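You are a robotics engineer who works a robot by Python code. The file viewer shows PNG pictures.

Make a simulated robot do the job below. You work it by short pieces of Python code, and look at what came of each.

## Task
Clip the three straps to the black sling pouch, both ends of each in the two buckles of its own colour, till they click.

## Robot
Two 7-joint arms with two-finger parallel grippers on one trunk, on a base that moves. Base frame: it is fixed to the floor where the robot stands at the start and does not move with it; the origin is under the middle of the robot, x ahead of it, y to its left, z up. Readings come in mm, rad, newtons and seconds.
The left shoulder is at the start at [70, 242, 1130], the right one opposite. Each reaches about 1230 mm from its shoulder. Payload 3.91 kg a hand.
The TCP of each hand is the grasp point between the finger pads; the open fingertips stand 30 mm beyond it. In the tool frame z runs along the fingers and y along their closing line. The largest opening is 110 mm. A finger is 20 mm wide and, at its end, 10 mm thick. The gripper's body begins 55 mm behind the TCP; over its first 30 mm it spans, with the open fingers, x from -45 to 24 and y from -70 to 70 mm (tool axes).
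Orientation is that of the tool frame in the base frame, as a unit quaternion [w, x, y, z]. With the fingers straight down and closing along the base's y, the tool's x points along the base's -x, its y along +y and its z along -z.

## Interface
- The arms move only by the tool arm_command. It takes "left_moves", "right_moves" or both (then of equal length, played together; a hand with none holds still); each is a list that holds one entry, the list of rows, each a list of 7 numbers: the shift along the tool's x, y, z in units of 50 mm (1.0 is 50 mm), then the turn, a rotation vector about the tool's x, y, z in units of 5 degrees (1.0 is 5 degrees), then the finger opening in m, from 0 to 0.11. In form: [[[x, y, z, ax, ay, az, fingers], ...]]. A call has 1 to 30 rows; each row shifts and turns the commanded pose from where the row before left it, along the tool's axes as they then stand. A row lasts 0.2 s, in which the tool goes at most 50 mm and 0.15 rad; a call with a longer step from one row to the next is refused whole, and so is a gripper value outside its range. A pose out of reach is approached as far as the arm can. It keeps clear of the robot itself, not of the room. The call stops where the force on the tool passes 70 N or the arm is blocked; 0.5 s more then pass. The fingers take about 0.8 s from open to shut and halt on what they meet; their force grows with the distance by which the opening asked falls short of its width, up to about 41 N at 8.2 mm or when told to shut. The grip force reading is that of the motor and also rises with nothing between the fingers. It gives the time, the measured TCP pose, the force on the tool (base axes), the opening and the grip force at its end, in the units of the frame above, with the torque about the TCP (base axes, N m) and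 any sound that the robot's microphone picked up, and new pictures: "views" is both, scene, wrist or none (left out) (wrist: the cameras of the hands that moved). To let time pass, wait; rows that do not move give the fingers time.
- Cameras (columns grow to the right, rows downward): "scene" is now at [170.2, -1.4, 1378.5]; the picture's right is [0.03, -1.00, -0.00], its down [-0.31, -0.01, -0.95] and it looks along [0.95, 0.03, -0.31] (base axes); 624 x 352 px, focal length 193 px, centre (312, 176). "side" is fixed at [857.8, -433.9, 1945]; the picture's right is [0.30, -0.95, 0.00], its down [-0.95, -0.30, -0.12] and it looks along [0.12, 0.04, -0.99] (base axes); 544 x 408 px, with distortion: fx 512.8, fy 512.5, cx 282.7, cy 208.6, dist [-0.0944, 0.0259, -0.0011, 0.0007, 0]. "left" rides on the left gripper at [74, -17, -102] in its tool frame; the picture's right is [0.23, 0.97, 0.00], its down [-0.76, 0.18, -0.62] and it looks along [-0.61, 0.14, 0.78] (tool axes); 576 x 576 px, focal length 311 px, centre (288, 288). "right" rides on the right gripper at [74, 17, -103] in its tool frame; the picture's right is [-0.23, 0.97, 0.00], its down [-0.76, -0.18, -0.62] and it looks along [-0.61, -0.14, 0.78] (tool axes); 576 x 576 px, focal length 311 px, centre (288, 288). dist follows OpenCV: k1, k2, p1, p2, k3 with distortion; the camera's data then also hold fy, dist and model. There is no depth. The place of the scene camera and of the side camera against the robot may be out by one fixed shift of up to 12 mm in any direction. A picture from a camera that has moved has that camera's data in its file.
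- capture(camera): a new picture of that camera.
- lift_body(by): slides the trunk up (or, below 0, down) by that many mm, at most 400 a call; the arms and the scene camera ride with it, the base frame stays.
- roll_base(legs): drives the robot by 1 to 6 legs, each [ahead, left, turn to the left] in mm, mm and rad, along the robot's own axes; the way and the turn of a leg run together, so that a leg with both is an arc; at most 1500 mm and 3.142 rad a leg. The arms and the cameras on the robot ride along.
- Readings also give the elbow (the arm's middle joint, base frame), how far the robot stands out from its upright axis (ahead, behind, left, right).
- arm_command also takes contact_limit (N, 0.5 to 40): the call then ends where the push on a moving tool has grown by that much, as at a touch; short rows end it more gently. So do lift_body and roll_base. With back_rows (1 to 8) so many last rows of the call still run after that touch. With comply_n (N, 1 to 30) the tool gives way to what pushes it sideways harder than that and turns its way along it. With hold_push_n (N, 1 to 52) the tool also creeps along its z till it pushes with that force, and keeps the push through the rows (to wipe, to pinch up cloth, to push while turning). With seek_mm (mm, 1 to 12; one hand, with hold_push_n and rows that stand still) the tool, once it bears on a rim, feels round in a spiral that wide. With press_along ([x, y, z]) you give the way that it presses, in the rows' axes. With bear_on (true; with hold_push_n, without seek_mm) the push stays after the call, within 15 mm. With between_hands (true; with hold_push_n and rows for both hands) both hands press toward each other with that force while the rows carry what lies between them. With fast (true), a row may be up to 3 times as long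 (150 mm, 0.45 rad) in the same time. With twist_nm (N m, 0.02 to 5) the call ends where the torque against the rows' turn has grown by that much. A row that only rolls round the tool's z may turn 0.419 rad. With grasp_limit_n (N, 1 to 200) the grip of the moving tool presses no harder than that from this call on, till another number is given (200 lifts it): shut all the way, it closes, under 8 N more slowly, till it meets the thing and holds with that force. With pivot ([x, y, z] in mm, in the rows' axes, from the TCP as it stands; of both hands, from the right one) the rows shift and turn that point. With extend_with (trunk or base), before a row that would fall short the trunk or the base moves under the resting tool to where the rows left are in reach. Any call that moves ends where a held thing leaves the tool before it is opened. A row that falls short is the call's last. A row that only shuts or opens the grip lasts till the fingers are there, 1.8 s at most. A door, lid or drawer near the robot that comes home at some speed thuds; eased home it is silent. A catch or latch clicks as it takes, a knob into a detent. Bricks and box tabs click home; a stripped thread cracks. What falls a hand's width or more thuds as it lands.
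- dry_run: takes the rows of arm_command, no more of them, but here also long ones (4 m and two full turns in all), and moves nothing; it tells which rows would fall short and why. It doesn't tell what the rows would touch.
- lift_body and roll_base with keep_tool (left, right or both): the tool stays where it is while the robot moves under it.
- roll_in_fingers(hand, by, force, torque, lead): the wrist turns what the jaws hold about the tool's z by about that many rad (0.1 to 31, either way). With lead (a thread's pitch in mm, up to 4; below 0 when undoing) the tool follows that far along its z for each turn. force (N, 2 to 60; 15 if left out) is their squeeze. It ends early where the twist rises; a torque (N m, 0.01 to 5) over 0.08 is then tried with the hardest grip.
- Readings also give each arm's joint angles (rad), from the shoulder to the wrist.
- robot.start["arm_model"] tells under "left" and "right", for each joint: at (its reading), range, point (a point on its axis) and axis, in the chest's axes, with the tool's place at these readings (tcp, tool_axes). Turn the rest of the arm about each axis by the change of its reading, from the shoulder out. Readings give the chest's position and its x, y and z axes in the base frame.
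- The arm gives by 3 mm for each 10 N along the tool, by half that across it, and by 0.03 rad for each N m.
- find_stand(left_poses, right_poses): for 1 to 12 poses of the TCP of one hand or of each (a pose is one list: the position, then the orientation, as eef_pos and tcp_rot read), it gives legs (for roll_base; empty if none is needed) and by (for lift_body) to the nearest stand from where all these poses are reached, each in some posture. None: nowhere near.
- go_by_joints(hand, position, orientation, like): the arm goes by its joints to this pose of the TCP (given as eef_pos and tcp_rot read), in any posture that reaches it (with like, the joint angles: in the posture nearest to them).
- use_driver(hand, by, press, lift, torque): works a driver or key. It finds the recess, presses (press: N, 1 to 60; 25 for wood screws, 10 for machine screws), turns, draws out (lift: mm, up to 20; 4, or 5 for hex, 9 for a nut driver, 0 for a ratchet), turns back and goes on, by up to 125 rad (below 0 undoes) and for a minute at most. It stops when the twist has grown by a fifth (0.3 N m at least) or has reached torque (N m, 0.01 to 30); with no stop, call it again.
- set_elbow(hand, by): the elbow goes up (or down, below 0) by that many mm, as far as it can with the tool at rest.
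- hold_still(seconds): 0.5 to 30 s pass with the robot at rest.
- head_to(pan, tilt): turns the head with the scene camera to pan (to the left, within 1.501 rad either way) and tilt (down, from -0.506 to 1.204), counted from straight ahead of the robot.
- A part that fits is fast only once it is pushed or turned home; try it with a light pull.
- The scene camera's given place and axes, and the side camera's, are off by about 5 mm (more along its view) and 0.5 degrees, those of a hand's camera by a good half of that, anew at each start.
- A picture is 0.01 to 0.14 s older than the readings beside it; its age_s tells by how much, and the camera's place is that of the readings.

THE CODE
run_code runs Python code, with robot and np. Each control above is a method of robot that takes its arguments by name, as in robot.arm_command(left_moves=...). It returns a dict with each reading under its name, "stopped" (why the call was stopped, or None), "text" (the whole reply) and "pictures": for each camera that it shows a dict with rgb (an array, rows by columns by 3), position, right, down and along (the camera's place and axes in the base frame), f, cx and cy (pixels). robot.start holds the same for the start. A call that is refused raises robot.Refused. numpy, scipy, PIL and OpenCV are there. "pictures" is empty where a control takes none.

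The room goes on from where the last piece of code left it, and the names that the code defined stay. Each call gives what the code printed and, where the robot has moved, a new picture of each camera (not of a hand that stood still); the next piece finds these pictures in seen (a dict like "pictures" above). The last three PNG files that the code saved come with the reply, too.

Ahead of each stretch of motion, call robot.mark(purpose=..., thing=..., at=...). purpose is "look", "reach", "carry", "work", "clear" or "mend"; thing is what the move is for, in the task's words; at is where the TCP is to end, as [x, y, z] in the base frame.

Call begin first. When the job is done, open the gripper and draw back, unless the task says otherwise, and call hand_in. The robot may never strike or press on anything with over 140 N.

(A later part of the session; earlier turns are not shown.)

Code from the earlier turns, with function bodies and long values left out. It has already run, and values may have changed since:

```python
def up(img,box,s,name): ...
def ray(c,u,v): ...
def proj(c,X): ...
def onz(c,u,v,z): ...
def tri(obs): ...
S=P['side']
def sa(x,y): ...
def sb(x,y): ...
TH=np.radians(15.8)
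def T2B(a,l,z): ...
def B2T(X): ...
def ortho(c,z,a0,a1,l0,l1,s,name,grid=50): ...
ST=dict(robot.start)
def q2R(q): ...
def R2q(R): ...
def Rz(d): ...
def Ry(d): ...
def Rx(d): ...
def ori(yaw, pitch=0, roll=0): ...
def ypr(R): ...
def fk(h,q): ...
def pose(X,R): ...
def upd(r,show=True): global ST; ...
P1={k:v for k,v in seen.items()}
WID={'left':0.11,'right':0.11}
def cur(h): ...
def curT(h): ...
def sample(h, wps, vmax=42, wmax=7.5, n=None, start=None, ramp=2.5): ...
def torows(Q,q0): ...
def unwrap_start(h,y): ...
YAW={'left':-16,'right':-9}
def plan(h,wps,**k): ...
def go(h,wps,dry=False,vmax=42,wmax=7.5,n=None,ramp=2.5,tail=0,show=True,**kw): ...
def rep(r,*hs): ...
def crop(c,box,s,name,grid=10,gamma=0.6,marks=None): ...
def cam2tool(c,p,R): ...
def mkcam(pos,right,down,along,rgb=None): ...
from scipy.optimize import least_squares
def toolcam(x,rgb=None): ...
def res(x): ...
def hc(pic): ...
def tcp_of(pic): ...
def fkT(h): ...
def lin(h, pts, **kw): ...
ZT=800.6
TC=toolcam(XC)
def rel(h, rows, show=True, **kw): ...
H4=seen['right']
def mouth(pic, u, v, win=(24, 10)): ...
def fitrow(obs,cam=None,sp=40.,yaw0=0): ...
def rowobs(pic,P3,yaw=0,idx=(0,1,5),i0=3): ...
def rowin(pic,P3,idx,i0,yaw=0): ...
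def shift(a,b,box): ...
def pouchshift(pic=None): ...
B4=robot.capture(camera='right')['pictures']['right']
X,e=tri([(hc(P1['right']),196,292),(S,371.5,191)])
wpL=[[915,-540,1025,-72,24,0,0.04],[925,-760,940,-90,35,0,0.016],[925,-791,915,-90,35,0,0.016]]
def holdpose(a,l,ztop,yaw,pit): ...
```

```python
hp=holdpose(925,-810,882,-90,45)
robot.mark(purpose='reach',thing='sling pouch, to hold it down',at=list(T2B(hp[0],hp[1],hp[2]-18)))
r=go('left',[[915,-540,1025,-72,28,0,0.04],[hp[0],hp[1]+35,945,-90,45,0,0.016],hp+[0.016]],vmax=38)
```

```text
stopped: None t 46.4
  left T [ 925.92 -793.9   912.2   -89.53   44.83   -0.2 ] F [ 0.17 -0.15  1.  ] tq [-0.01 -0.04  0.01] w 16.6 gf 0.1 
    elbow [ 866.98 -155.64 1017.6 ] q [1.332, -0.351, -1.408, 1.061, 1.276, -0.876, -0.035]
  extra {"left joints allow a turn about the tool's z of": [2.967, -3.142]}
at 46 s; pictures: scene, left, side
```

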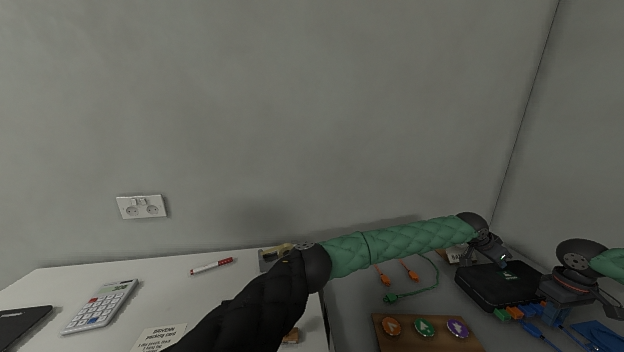

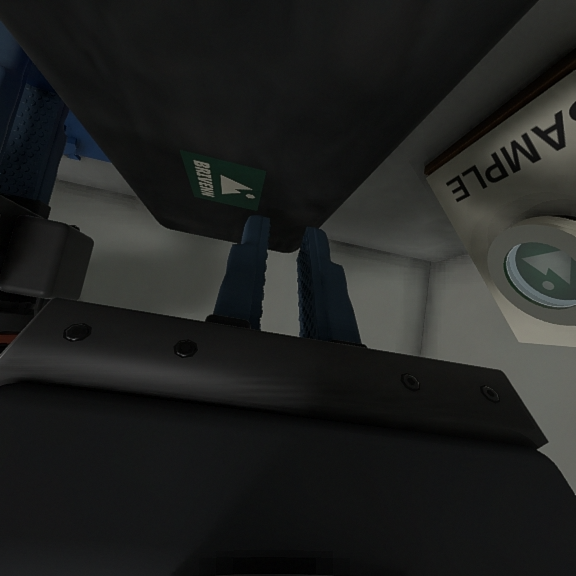

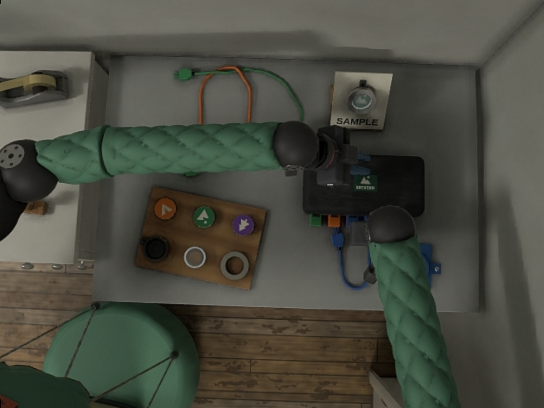

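```python
Lp=seen['left']
X,e=tri([(Lp,225,183),(S,365.5,183.3)]);print('logo',B2T(X),e)
robot.mark(purpose='work',thing='sling pouch, hold it down',at=list(T2B(924,-795,893)))
t=curT('left')
r=lin('left',[[924,-795,z,-90,45,0,0.016] for z in np.arange(t[2]-4,880,-2.5)],contact_limit=3)
def press(n=25):
    p,R=cur('left');d=R.T@np.array([0,0,-1.])
    r=rel('left',[[0,0,0,0,0,0,WID['left']]]*4,hold_push_n=n,press_along=[float(x) for x in d],bear_on=True);print(r['text'][-300:]);return r
if r['stopped']: r=press(25)
```

```text
logo [ 894.8  -821.48  869.48] [2.6, 2.6]
stopped: stopped in row 7 (left hand): the force on the tool changed by as much as was asked; the commanded pose now lies on the row's line, as far along as the tool got t 48.3
  left T [ 925.03 -796.67  897.4   -90.36   44.85    0.32] F [-0.78 -0.19  1.3 ] tq [0.   0.   0.02] w 16.6 gf 0.1 
    elbow [ 862.42 -156.33 1009.2 ] q [1.316, -0.354, -1.415, 1.052, 1.269, -0.867, -0.052]
  extra {"left joints allow a turn about the tool's z of": [2.793, -3.142], 'stopped in row 7 (left hand)': "the force on the tool changed by as much as was asked; the commanded pose now lies on the row's line, as far along as the tool got"}
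stopped: None t 49.2
  left T [ 923.83 -795.39  898.    -90.37   45.98    0.25] F [ 0.65 -1.74 22.8 ] tq [-0.34  0.08  0.04] w 16.6 gf 0.0 
    elbow [ 865.83 -154.17 1008.6 ] q [1.306, -0.351, -1.412, 1.054, 1.264, -0.852, -0.059]
  extra {"left joints allow a turn about the tool's z of": [2.793, -3.142]}
.793, -3.142]
trunk travel left (down, up): [-575.0, 365.0]
robot x, y, heading: [331.0, 3.5, 0.116]
stands out: [763.0, 270.0, 323.0, 869.0]
chest position: [337.9, -4.9, 1129.5]
chest axes: [[0.9934, 0.1145, -0.0063], [-0.1144, 0.9934, 0.0061], [0.007, -0.0054, 1.0]]
head pan, tilt: [0.026, 0.307]
at 49 s; pictures: scene, left, side
```

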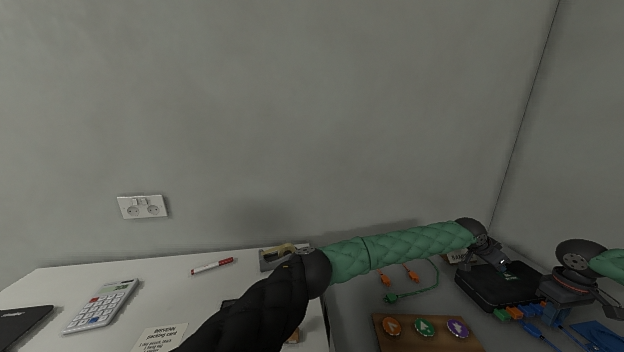

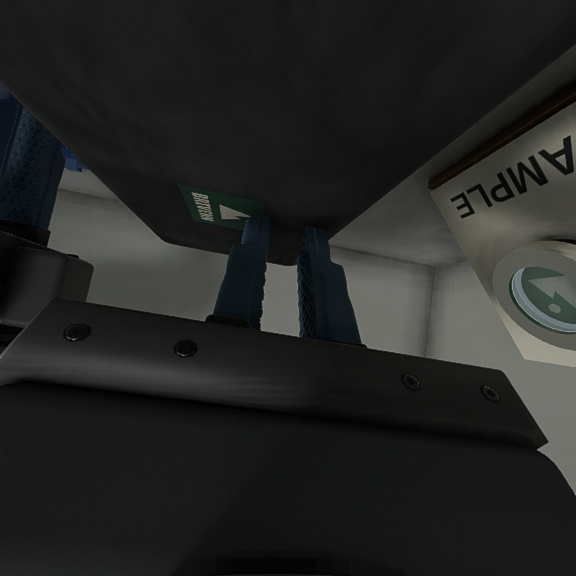

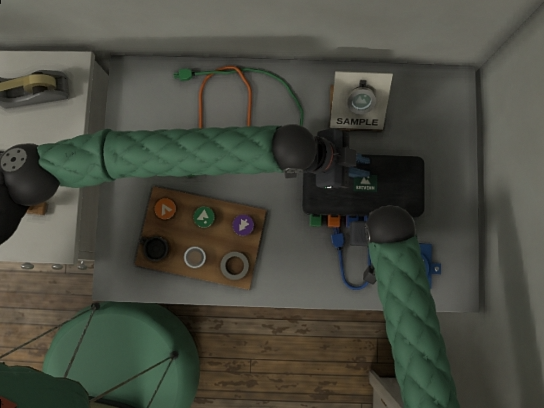

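```python
rep(r,'right')
B5=robot.capture(camera='right')['pictures']['right'];P5,ang=rowin(B5,[-20,-0.3,24],(0,1,5),3)
robot.mark(purpose='work',thing='blue strap, first end into the right blue buckle',at=list(T2B(789,-835,845)))
Fz=B2T(ST['right_force'])[2]
r=rel('right',[[-1.2,0,-0.6 if Fz>3 else 0,0,0,0,0.0]]+[[-1.2,0,0,0,0,0,0.0]]*8,contact_limit=22)
rep(r,'left');print(r['text'][-300:])
B6=robot.capture(camera='right')['pictures']['right']
crop(B6,(235,225,385,325),8,'a.png')
P6,ang=rowin(B6,[-14,-0.3,24],(0,1,5),3);pouchshift()
```

```text
stopped: None t 49.2
  right T [ 781.66 -835.08  843.8    -0.28    0.2    -0.26] F [ 2.75 -2.03 -0.8 ] tq [-0.02 -0.05 -0.08] w 23.9 gf 22.6 
    elbow [ 295.38 -876.96 1175.5 ] q [0.038, 1.669, -0.288, 1.929, 1.564, -1.297, 0.188]
  extra {"left joints allow a turn about the tool's z of": [2.793, -3.142]}
mouth 3 in tool [-19.68  -0.29  23.11] ang [-0.02 -0.01] res 0.01957380392121877 n 3
stopped: None t 51.2
  right T [ 787.5  -835.38  844.1    -0.17   -0.58   -0.04] F [-15.23  -2.76   3.4 ] tq [-0.09  0.35 -0.04] w 23.9 gf 22.6 
    elbow [ 297.56 -881.73 1134.3 ] q [0.045, 1.59, -0.23, 1.909, 1.518, -1.398, 0.182]
  extra {"right joints allow a turn about the tool's z of": [2.793, -3.142], 'heard': 'snap'}
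stopped: None t 51.2
  left T [ 924.19 -796.33  897.9   -90.45   46.16    0.26] F [ 0.62  0.34 26.2 ] tq [-0.36  0.1  -0.02] w 16.6 gf 0.0 
    elbow [ 863.07 -157.34 1004.4 ] q [1.304, -0.354, -1.41, 1.047, 1.267, -0.85, -0.068]
  extra {"right joints allow a turn about the tool's z of": [2.793, -3.142], 'heard': 'snap'}

trunk travel left (down, up): [-575.0, 365.0]
robot x, y, heading: [331.0, 3.5, 0.116]
stands out: [763.0, 270.0, 324.0, 866.0]
chest position: [335.8, -5.0, 1129.4]
chest axes: [[0.9934, 0.1144, -0.0045], [-0.1143, 0.9934, 0.0059], [0.0052, -0.0053, 1.0]]
head pan, tilt: [0.026, 0.307]
heard: snap
mouth 3 in tool [-13.76  -0.24  23.41] ang [ 0.12 -0.07] res 0.10182036691247731 n 3
logo a,l mm [1.2 0.6] 0.84; backL a,l mm [0.7 8.6] 0.52; backR a,l mm [-1.1  0.1] 0.96;
at 51 s; pictures: scene, right, side, a.png
```

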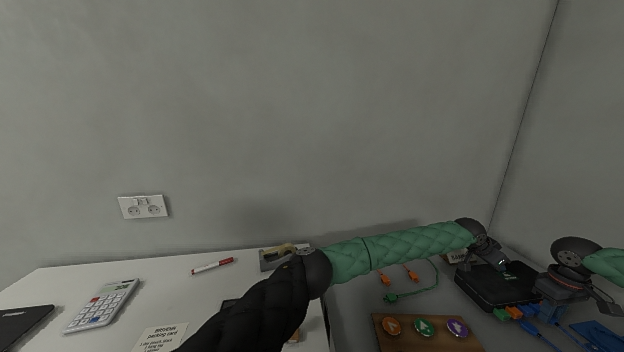

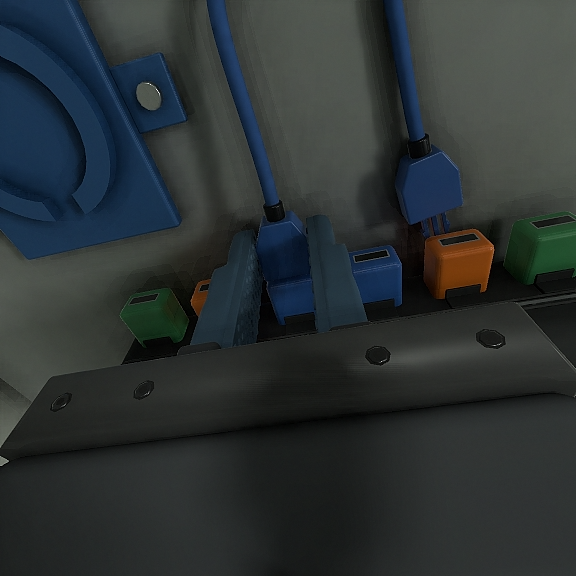

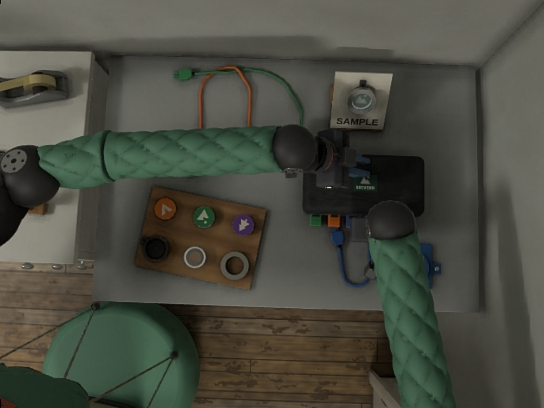

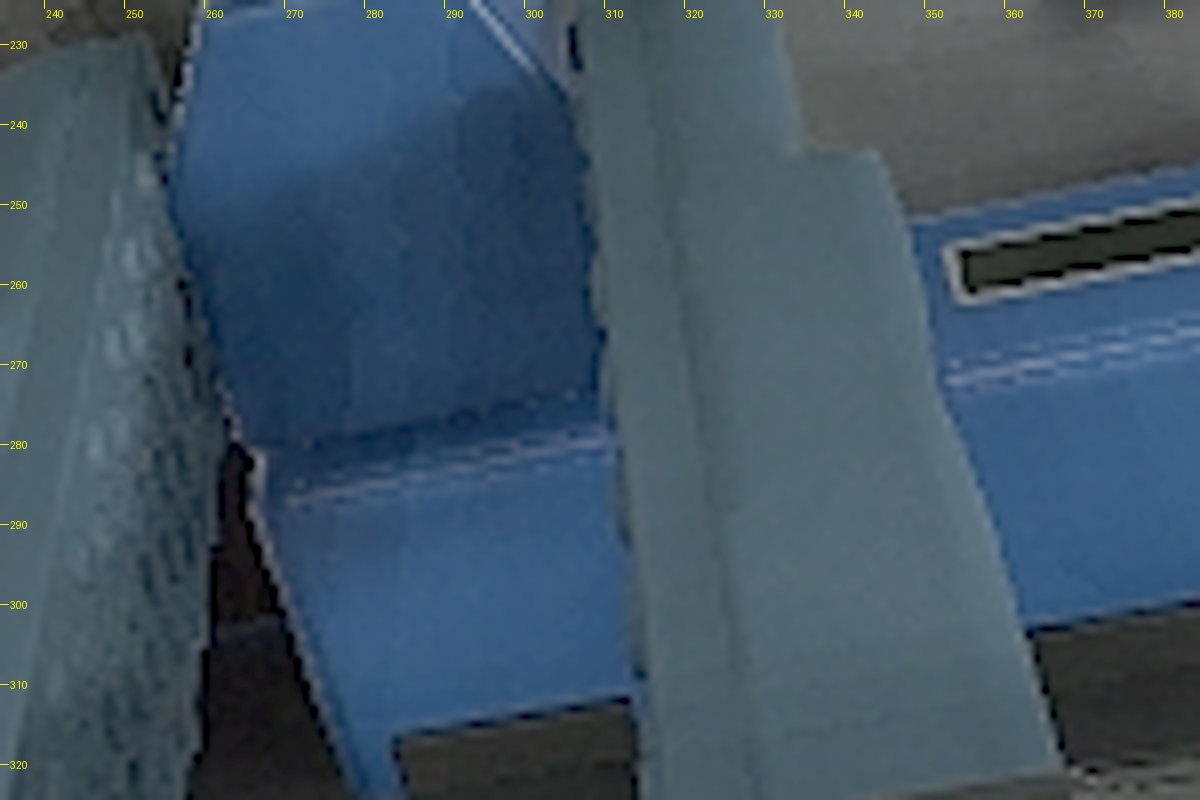

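```python
def tug(back):
    n=int(np.ceil(back/1.6))
    r=rel('right',[[back/n,0,0,0,0,0,0.0]]*n+[[0,0,0,0,0,0,0.0]]*2)
    return r
r=tug(6.5)
B7=robot.capture(camera='right')['pictures']['right']
P7,ang=rowin(B7,[-14,-0.3,24],(0,1,5),3)
crop(B7,(370,120,510,260),8,'a.png')
```

```text
stopped: None t 52.9
  right T [ 787.18 -835.4   844.3    -0.51    0.55   -0.19] F [10.65 -3.12 -0.4 ] tq [-0.04 -0.1  -0.06] w 23.9 gf 22.3 
    elbow [ 297.12 -878.18 1164.5 ] q [0.037, 1.649, -0.267, 1.923, 1.552, -1.312, 0.19]
  extra {"right joints allow a turn about the tool's z of": [2.793, -3.142]}
mouth 3 in tool [-14.01  -0.33  23.25] ang [-0.05 -0.05] res 0.0653735413966956 n 3
at 53 s; pictures: scene, side, a.png
```

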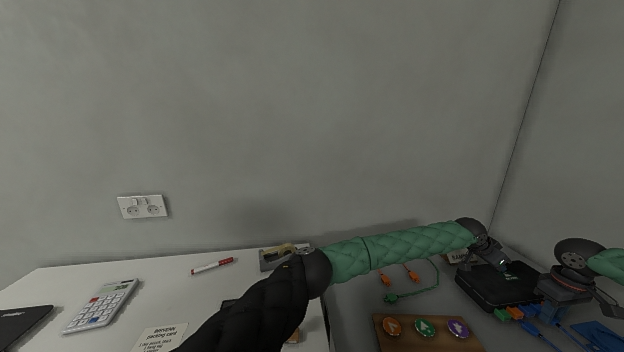

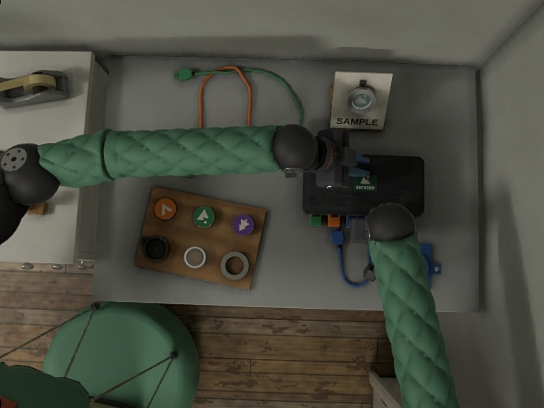

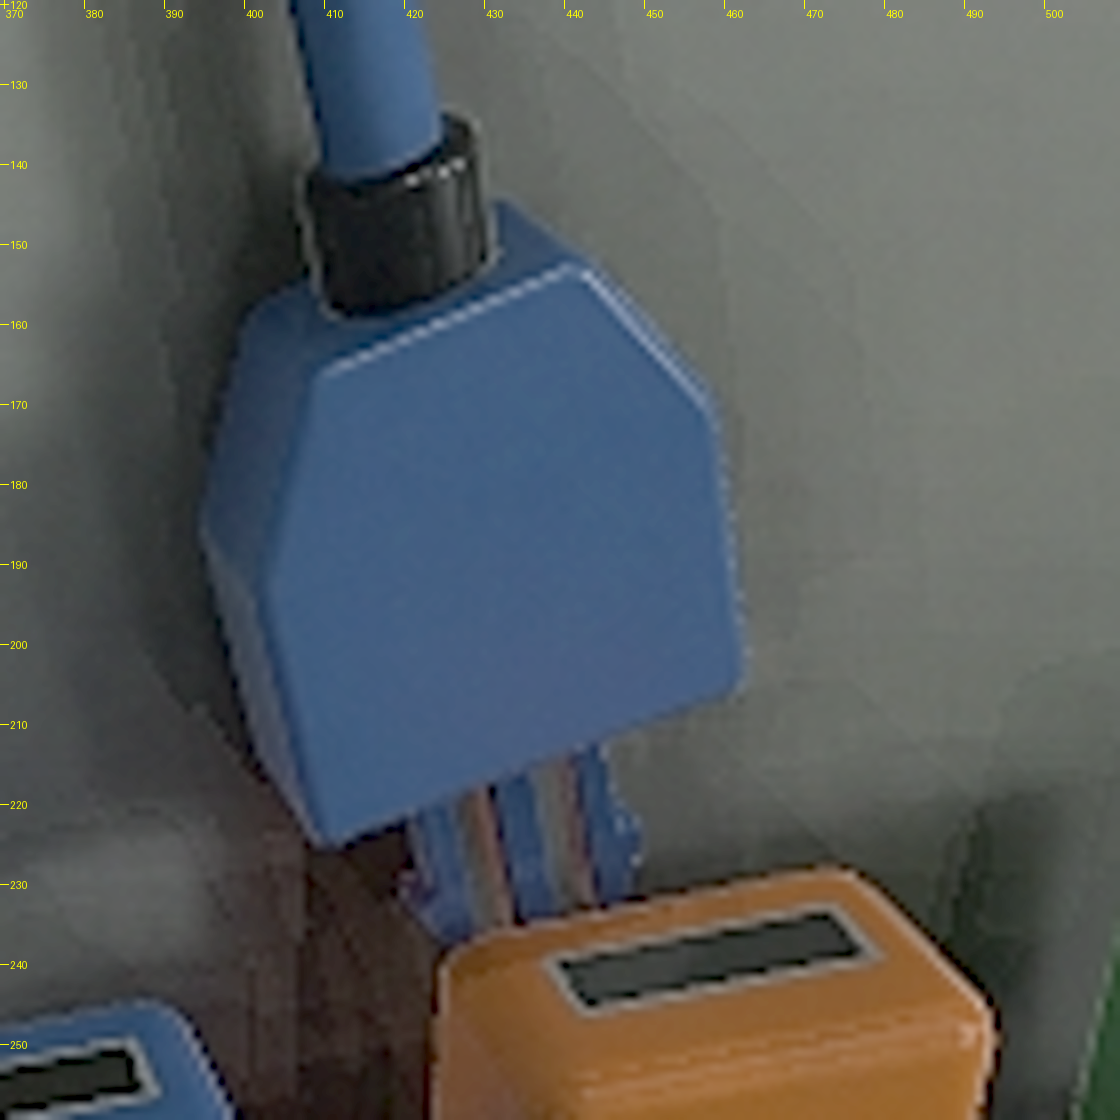

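```python
PM=dict(FR=(0,-12.05,6.1),FL=(0,12.05,6.1),SR=(-18.1,-12.2,6.1),SL=(-18.1,12.2,6.1),RR=(-27.7,-6.65,6.1),RL=(-27.7,6.65,6.1))
for k in list(PM): PM[k+'b']=(PM[k][0],PM[k][1],-6.1)
PM['tip']=(15,0,1.5);PM['fer']=(-34.5,0,0)
def plugR(y,p,r): return Rz(np.degrees(TH)+y)@Ry(-p)@Rx(r)
def plugpts(x,keys): return T2B(*x[:3])+np.array([PM[k] for k in keys])@plugR(*x[3:6]).T
def fitplug(views,x0,flat=False,floor=True):
    def rs(x):
        o=[]
        for cam,ob in views:
            ks=list(ob);o+=list(((proj(cam,plugpts(x,ks))-np.array([ob[k] for k in ks]))/.5).ravel())
        if flat: o+=[(x[2]-ZT-6.1)/.3,x[4]/.3,x[5]/.3]
        elif floor: o+=[(plugpts(x,[k for k in PM if k.endswith('b')])[:,2].min()-ZT)/1.5]
        return np.array(o)
    f=least_squares(rs,x0);J=f.jac;sd=np.sqrt(np.diag(np.linalg.pinv(J.T@J)))
    print('plug face',f.x,'sd',sd,'rms px',np.sqrt(np.mean(f.fun**2))*.5);return f.x
def plugmarks(x,col=(255,0,0,255)):
    return [(plugpts(x,['FR','FL','SL','RL','RR','SR','FR']),col),(plugpts(x,['FRb','FLb','SLb','RLb','RRb','SRb','FRb']),(255,255,0,160))]
ZT=799.8
b7=hc(B7)
ob=dict(FR=(410.3,225.3),FL=(462.5,205.3),SR=(402.5,192),SL=(458.5,171),RR=(409.5,166.5),RL=(441.5,152.7),SRb=(394.7,185.5),RRb=(400.5,158.7),RLb=(432,144.5))
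x=fitplug([(b7,ob)],[795,-765,807,5,0,0],floor=False)
x=fitplug([(b7,ob)],[795,-765,807,5,0,0])
crop(b7,(370,120,510,260),8,'a.png',marks=plugmarks(x))
p,R=tcp_of(B7);print(B2T(p),ypr(R),B2T(p+R@P7))
xb2=x
```

```text
plug face [ 793.42 -761.68  803.71   11.38    1.88   -0.84] sd [0.33 0.29 0.69 0.36 0.74 0.68] rms px 0.9489684804234854
plug face [ 793.16 -761.87  804.22   11.42    1.64   -0.85] sd [0.29 0.27 0.63 0.36 0.73 0.68] rms px 0.9492555293480062
[ 787.64 -834.15  842.46] [-0.28  0.7  -0.14] [ 801.94 -834.6   819.38]
at 53 s; pictures: a.png
```

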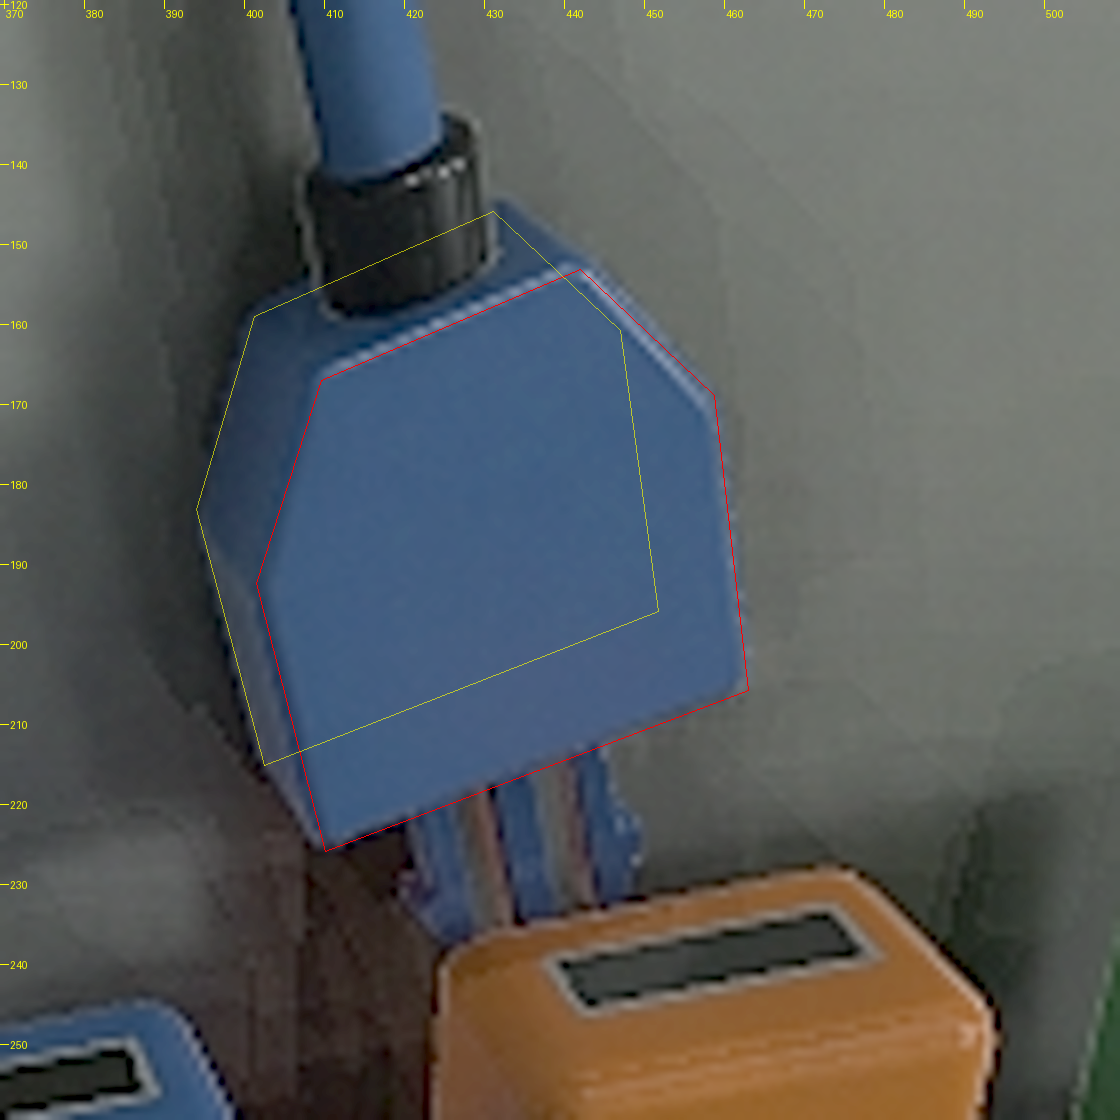

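```python
for k in ('SR','SL','SRb','SLb'): PM[k]=(-17.5,PM[k][1],PM[k][2])
robot.mark(purpose='reach',thing='blue strap, second end',at=list(T2B(780,-765,830)))
r=rel('right',[[-1,0,0,0,0,0,0.036],[0,0,0,0,0,0,0.036]],show=False)
r=go('right',[[783,-834,864,0,0,0,0.036],[780,-800,876,6,0,0,0.037],[779.5,-765.5,864,11.4,0,0,0.038],[779.5,-765,848,11.4,0,0,0.038]],vmax=22,ramp=2,tail=1)
rep(r,'left')
C1=robot.capture(camera='right')['pictures']['right']
crop(hc(C1),(215,170,365,320),8,'a.png',marks=plugmarks(xb2))
```

```text
stopped: None t 57.6
  right T [ 778.93 -763.54  846.4    11.27   -0.25   -0.06] F [0.69 0.22 0.  ] tq [-0.01 -0.03  0.  ] w 38.4 gf 0.1 
    elbow [ 296.42 -878.81 1128.3 ] q [0.033, 1.581, -0.215, 2.053, 1.487, -1.405, 0.129]
  extra {"right joints allow a turn about the tool's z of": [2.967, -2.967]}
stopped: None t 57.6
  left T [ 922.7  -796.84  897.5   -90.46   46.02    0.29] F [-1.5   0.22 25.5 ] tq [-0.37  0.1   0.01] w 16.6 gf 0.0 
    elbow [ 863.22 -156.45 1005.8 ] q [1.304, -0.354, -1.41, 1.049, 1.265, -0.85, -0.065]
  extra {"right joints allow a turn about the tool's z of": [2.967, -2.967]}
at 58 s; pictures: scene, right, side, a.png
```

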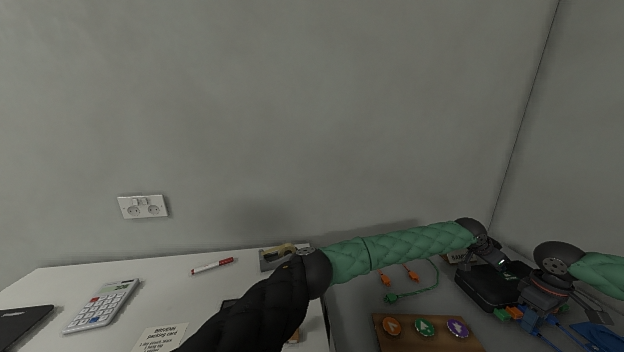

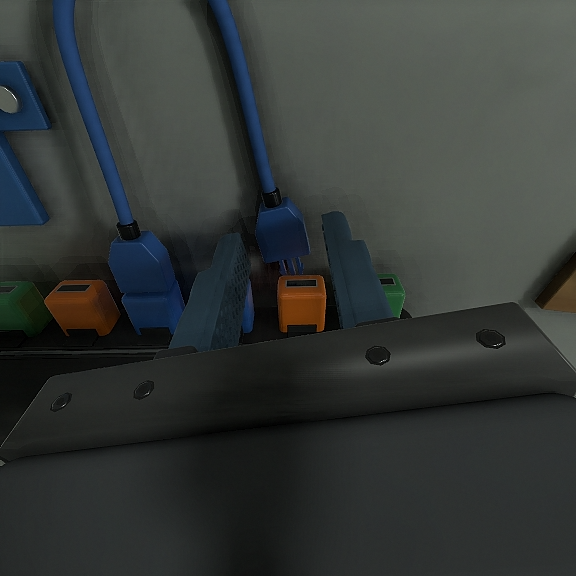

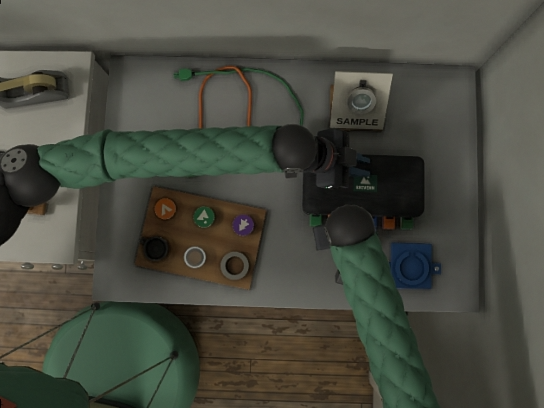

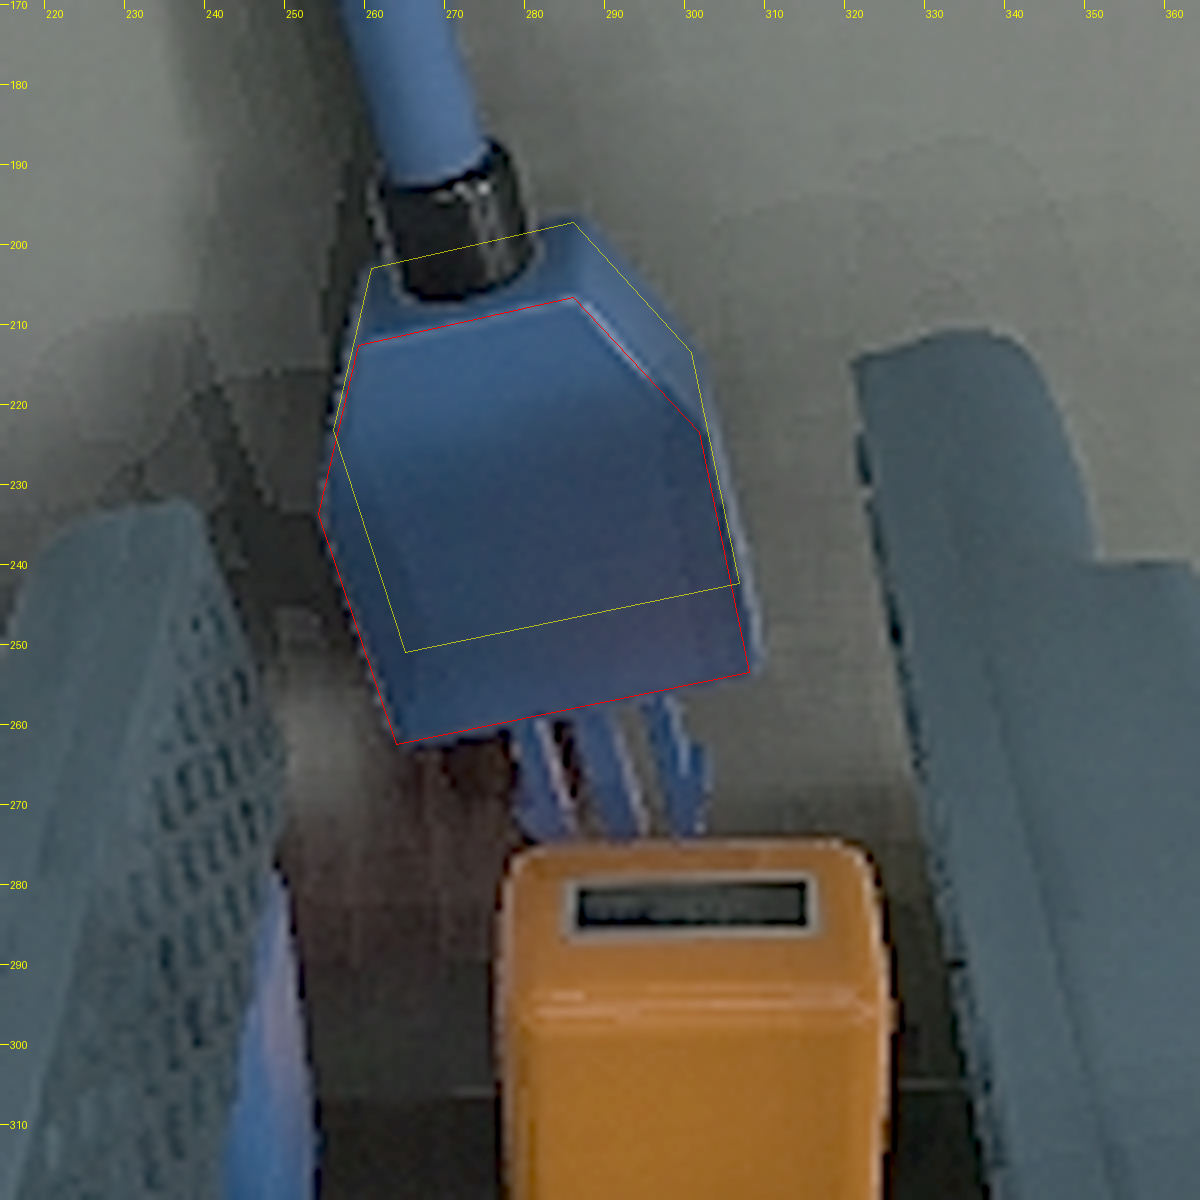

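```python
def plug_in_tool(pic,x):
    p,R=tcp_of(pic);f=R.T@(T2B(*x[:3])-p);d=R.T@plugR(*x[3:6])[:,0];n=R.T@plugR(*x[3:6])[:,2]
    return f,d,n
def grasp(pic,x,w=0.038,face=-13.0):
    f,d,n=plug_in_tool(pic,x)
    az=np.degrees(np.arctan2(-d[1],-d[0]))   # turn about tool z that aligns -x with the plug
    t=f-d*(-face);dz=f[2]-23.4
    print('face in tool',f,'turn',az,'shift',t[:2],'down',dz)
    rows=[];n1=max(1,int(np.ceil((dz-4)/5)))
    for i in range(n1): rows.append([t[0]/n1,t[1]/n1,(dz-4)/n1,0,0,az/n1,w])
    rows+=[[0,0,1.5,0,0,0,w]]*7
    r=rel('right',rows,contact_limit=2.5)
    if not r['stopped']: print('NO TOUCH')
    return r
def close():
    return rel('right',[[0,0,-0.8,0,0,0,0.032],[0,0,0,0,0,0,0.0],[0,0,0,0,0,0,0.0]],grasp_limit_n=25)
r=grasp(C1,xb2)
if r['stopped'] and curT('right')[2]<833:
    r=close()
C2=robot.capture(camera='right')['pictures']['right']
crop(C2,(215,180,365,330),8,'a.png')
```

```text
face in tool [-13.92  -2.2   41.81] turn 0.10456734439249542 shift [-0.92 -2.17] down 18.41075452642245
stopped: stopped in row 7 (right hand): the force on the tool changed by as much as was asked; the commanded pose now lies on the row's line, as far along as the tool got t 59.5
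  right T [ 781.55 -766.77  829.7    11.38   -0.25   -0.06] F [-1.22 -1.01  1.1 ] tq [ 0.04 -0.    0.02] w 38.4 gf 0.0 
    elbow [ 300.24 -880.   1106.2 ] q [0.031, 1.543, -0.22, 2.039, 1.452, -1.419, 0.12]
  extra {"right joints allow a turn about the tool's z of": [2.967, -2.967], 'stopped in row 7 (right hand)': "the force on the tool changed by as much as was asked; the commanded pose now lies on the row's line, as far along as the tool got"}
stopped: None t 60.8
  right T [ 780.83 -765.63  831.3    11.38    0.14    0.08] F [-0.66 -0.13 -0.9 ] tq [ 0.01 -0.01 -0.01] w 24.2 gf 23.8 
    elbow [ 299.8  -876.76 1111.6 ] q [0.028, 1.553, -0.22, 2.039, 1.461, -1.403, 0.12]
  extra {"right joints allow a turn about the tool's z of": [2.967, -2.967]}
at 61 s; pictures: scene, right, side, a.png
```

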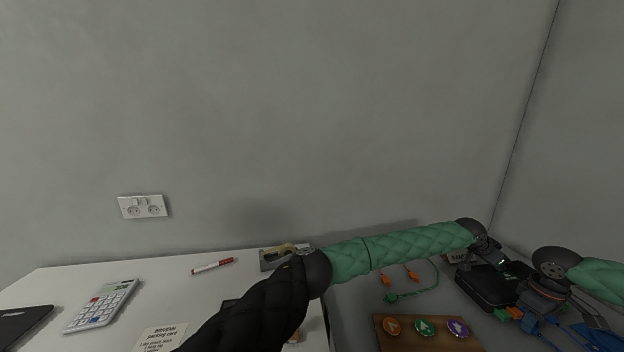

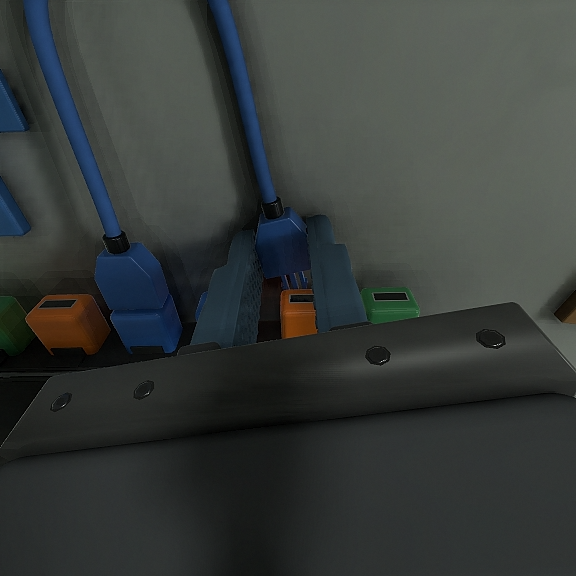

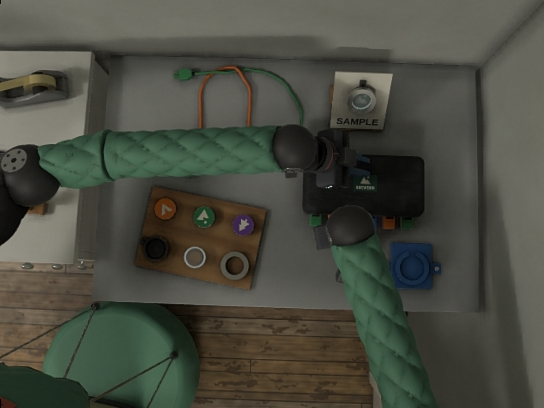

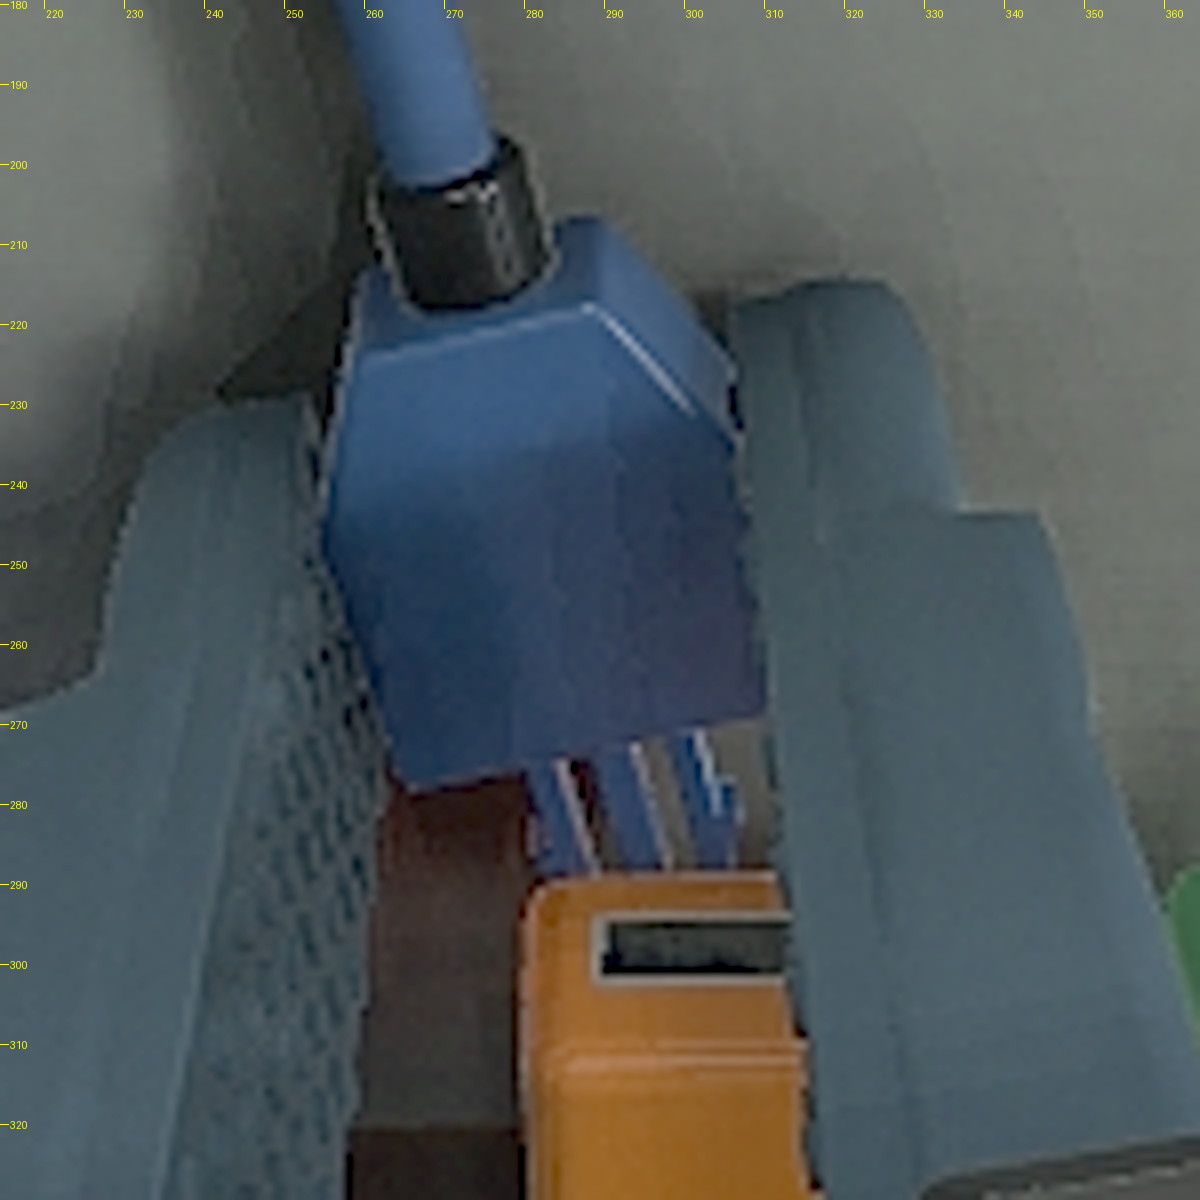

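```python
print([onz(TC,*q,17.5) for q in [(265.3,278.6),(310,269.3),(259,224.3),(288.3,217.8)]])
Pc,ang=rowin(C2,[-21,2,9.5],(0,4),1,yaw=11.3)
robot.mark(purpose='carry',thing='blue strap, second end',at=list(T2B(766,-795.3,845)))
r=go('right',[[767,-769,834,9,0,0],[764,-785,844,3,0,0],[766,-795.3,844.5,0,0,0]],vmax=10,wmax=3,ramp=2,tail=1)
C3=robot.capture(camera='right')['pictures']['right']
crop(C3,(235,225,385,325),8,'a.png')
P3,ang=rowin(C3,[-36,0,23.5],(0,4,5),2)
```

```text
[array([-11.43, -11.75,  17.5 ]), array([-10.93,  10.35,  17.5 ]), array([17.05, -6.53, 17.5 ]), array([17.14,  6.32, 17.5 ])]
mouth 1 in tool [-21.28   5.59   9.74] ang [11.37  0.03] res 0.028368131148567954 n 2
stopped: None t 62.4
  right T [ 767.31 -796.52  844.1    -0.17   -0.36   -0.07] F [0.29 0.65 0.3 ] tq [ 0.02  0.02 -0.01] w 24.2 gf 23.9 
    elbow [ 293.86 -872.79 1198.8 ] q [0.026, 1.714, -0.311, 2.014, 1.574, -1.258, 0.262]
  extra {"right joints allow a turn about the tool's z of": [2.793, -3.142]}
mouth 2 in tool [-34.33   0.88  23.41] ang [ 0.12 -0.01] res 0.02229743928629091 n 3
at 62 s; pictures: scene, right, side, a.png
```

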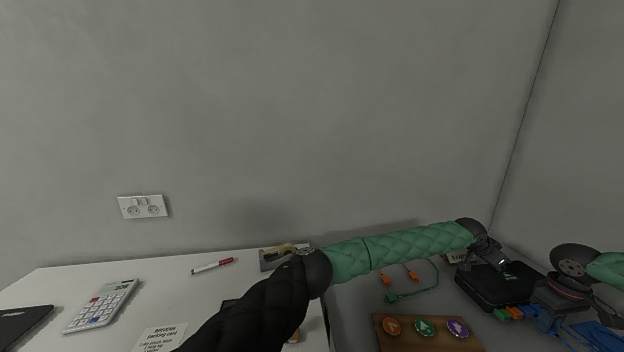

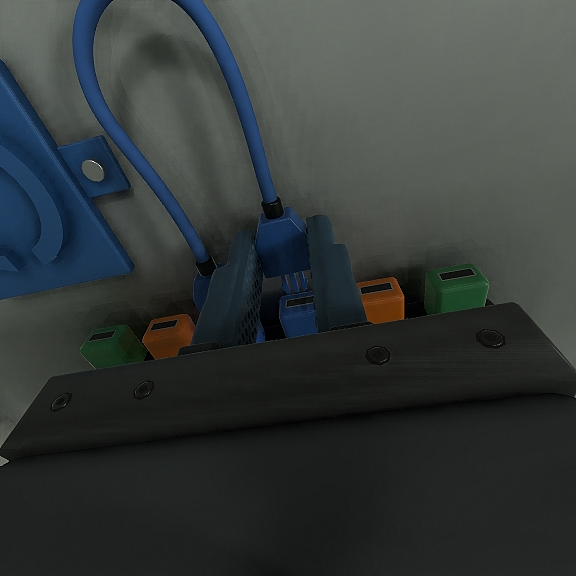

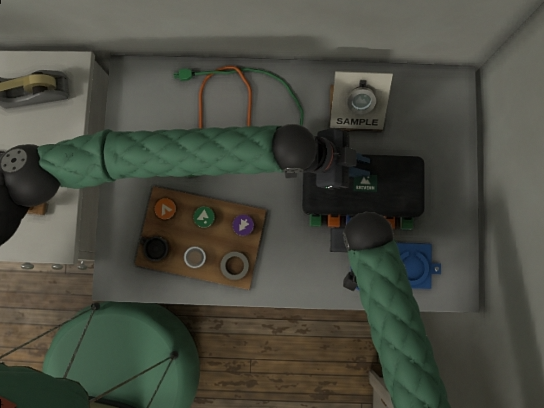

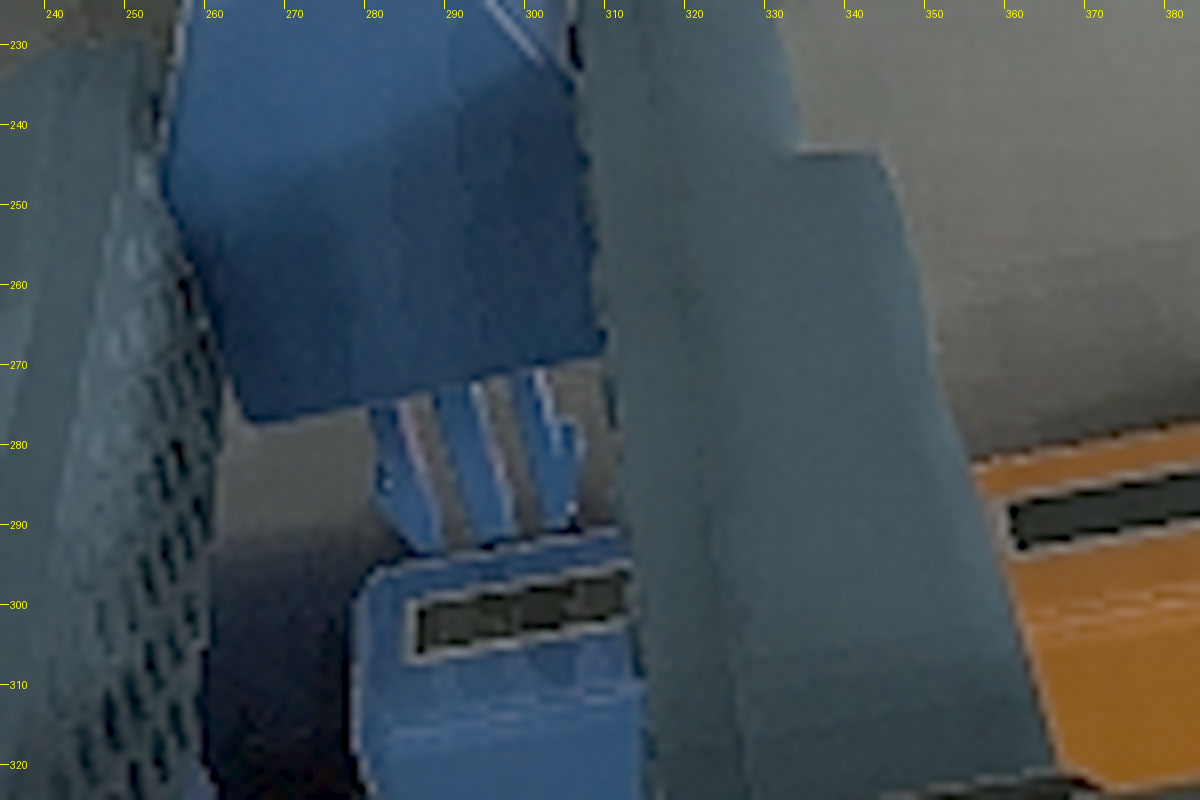

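```python
def push(P,face,dy,dz,turn,over=3.6,limit=22):
    D=-P[0]+face-0.8+over
    rows=[[-2.5,dy*.7,dz*.7,0,0,turn,0.0],[-2.5,dy*.3,dz*.3,0,0,0,0.0]]
    n=int(np.ceil((D-5)/1.6));rows+=[[-(D-5)/n,0,0,0,0,0,0.0]]*n
    r=rel('right',rows,contact_limit=limit);print('left F',B2T(r['left_force']));return r
robot.mark(purpose='work',thing='blue strap, second end into the left blue buckle',at=list(T2B(789.5,-795.5,844)))
r=push(P3,-11.2,1.0,-0.1,0.6)
C4=robot.capture(camera='right')['pictures']['right']
P4,ang=rowin(C4,[-12.2,0,23.5],(0,4,5),2)
crop(C4,(235,225,385,325),8,'a.png')
if r.get('heard')=='snap':
    F=-B2T(r['right_force'])[0]
    r=tug((F+7)*0.25)
    C5=robot.capture(camera='right')['pictures']['right']
    P5,ang=rowin(C5,[-12.2,0,23.5],(0,4,5),2)
```

```text
stopped: None t 65.9
  right T [ 790.5  -794.66  846.1    -0.63   -0.74   -0.36] F [-15.62   0.99   5.8 ] tq [-0.02  0.31 -0.04] w 24.2 gf 24.2 
    elbow [ 298.68 -877.06 1089.9 ] q [0.042, 1.501, -0.168, 1.976, 1.447, -1.497, 0.269]
  extra {"right joints allow a turn about the tool's z of": [2.793, -3.142], 'heard': 'snap'}
left F [ 0.41 -0.01 24.3 ]
mouth 2 in tool [-12.06  -0.04  24.46] ang [-0.32  0.04] res 0.08724881145056429 n 3
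stopped: None t 67.2
  right T [ 790.15 -794.77  845.8    -0.63   -0.14   -0.21] F [1.86 1.45 2.2 ] tq [ 0.06 -0.03  0.02] w 24.2 gf 23.8 
    elbow [ 295.95 -878.26 1117.5 ] q [0.003, 1.546, -0.162, 1.981, 1.475, -1.435, 0.269]
  extra {"right joints allow a turn about the tool's z of": [2.793, -3.142]}
mouth 2 in tool [-12.05  -0.15  24.26] ang [-0.32 -0.  ] res 0.006378645593912324 n 3
at 67 s; pictures: scene, right, side, a.png
```

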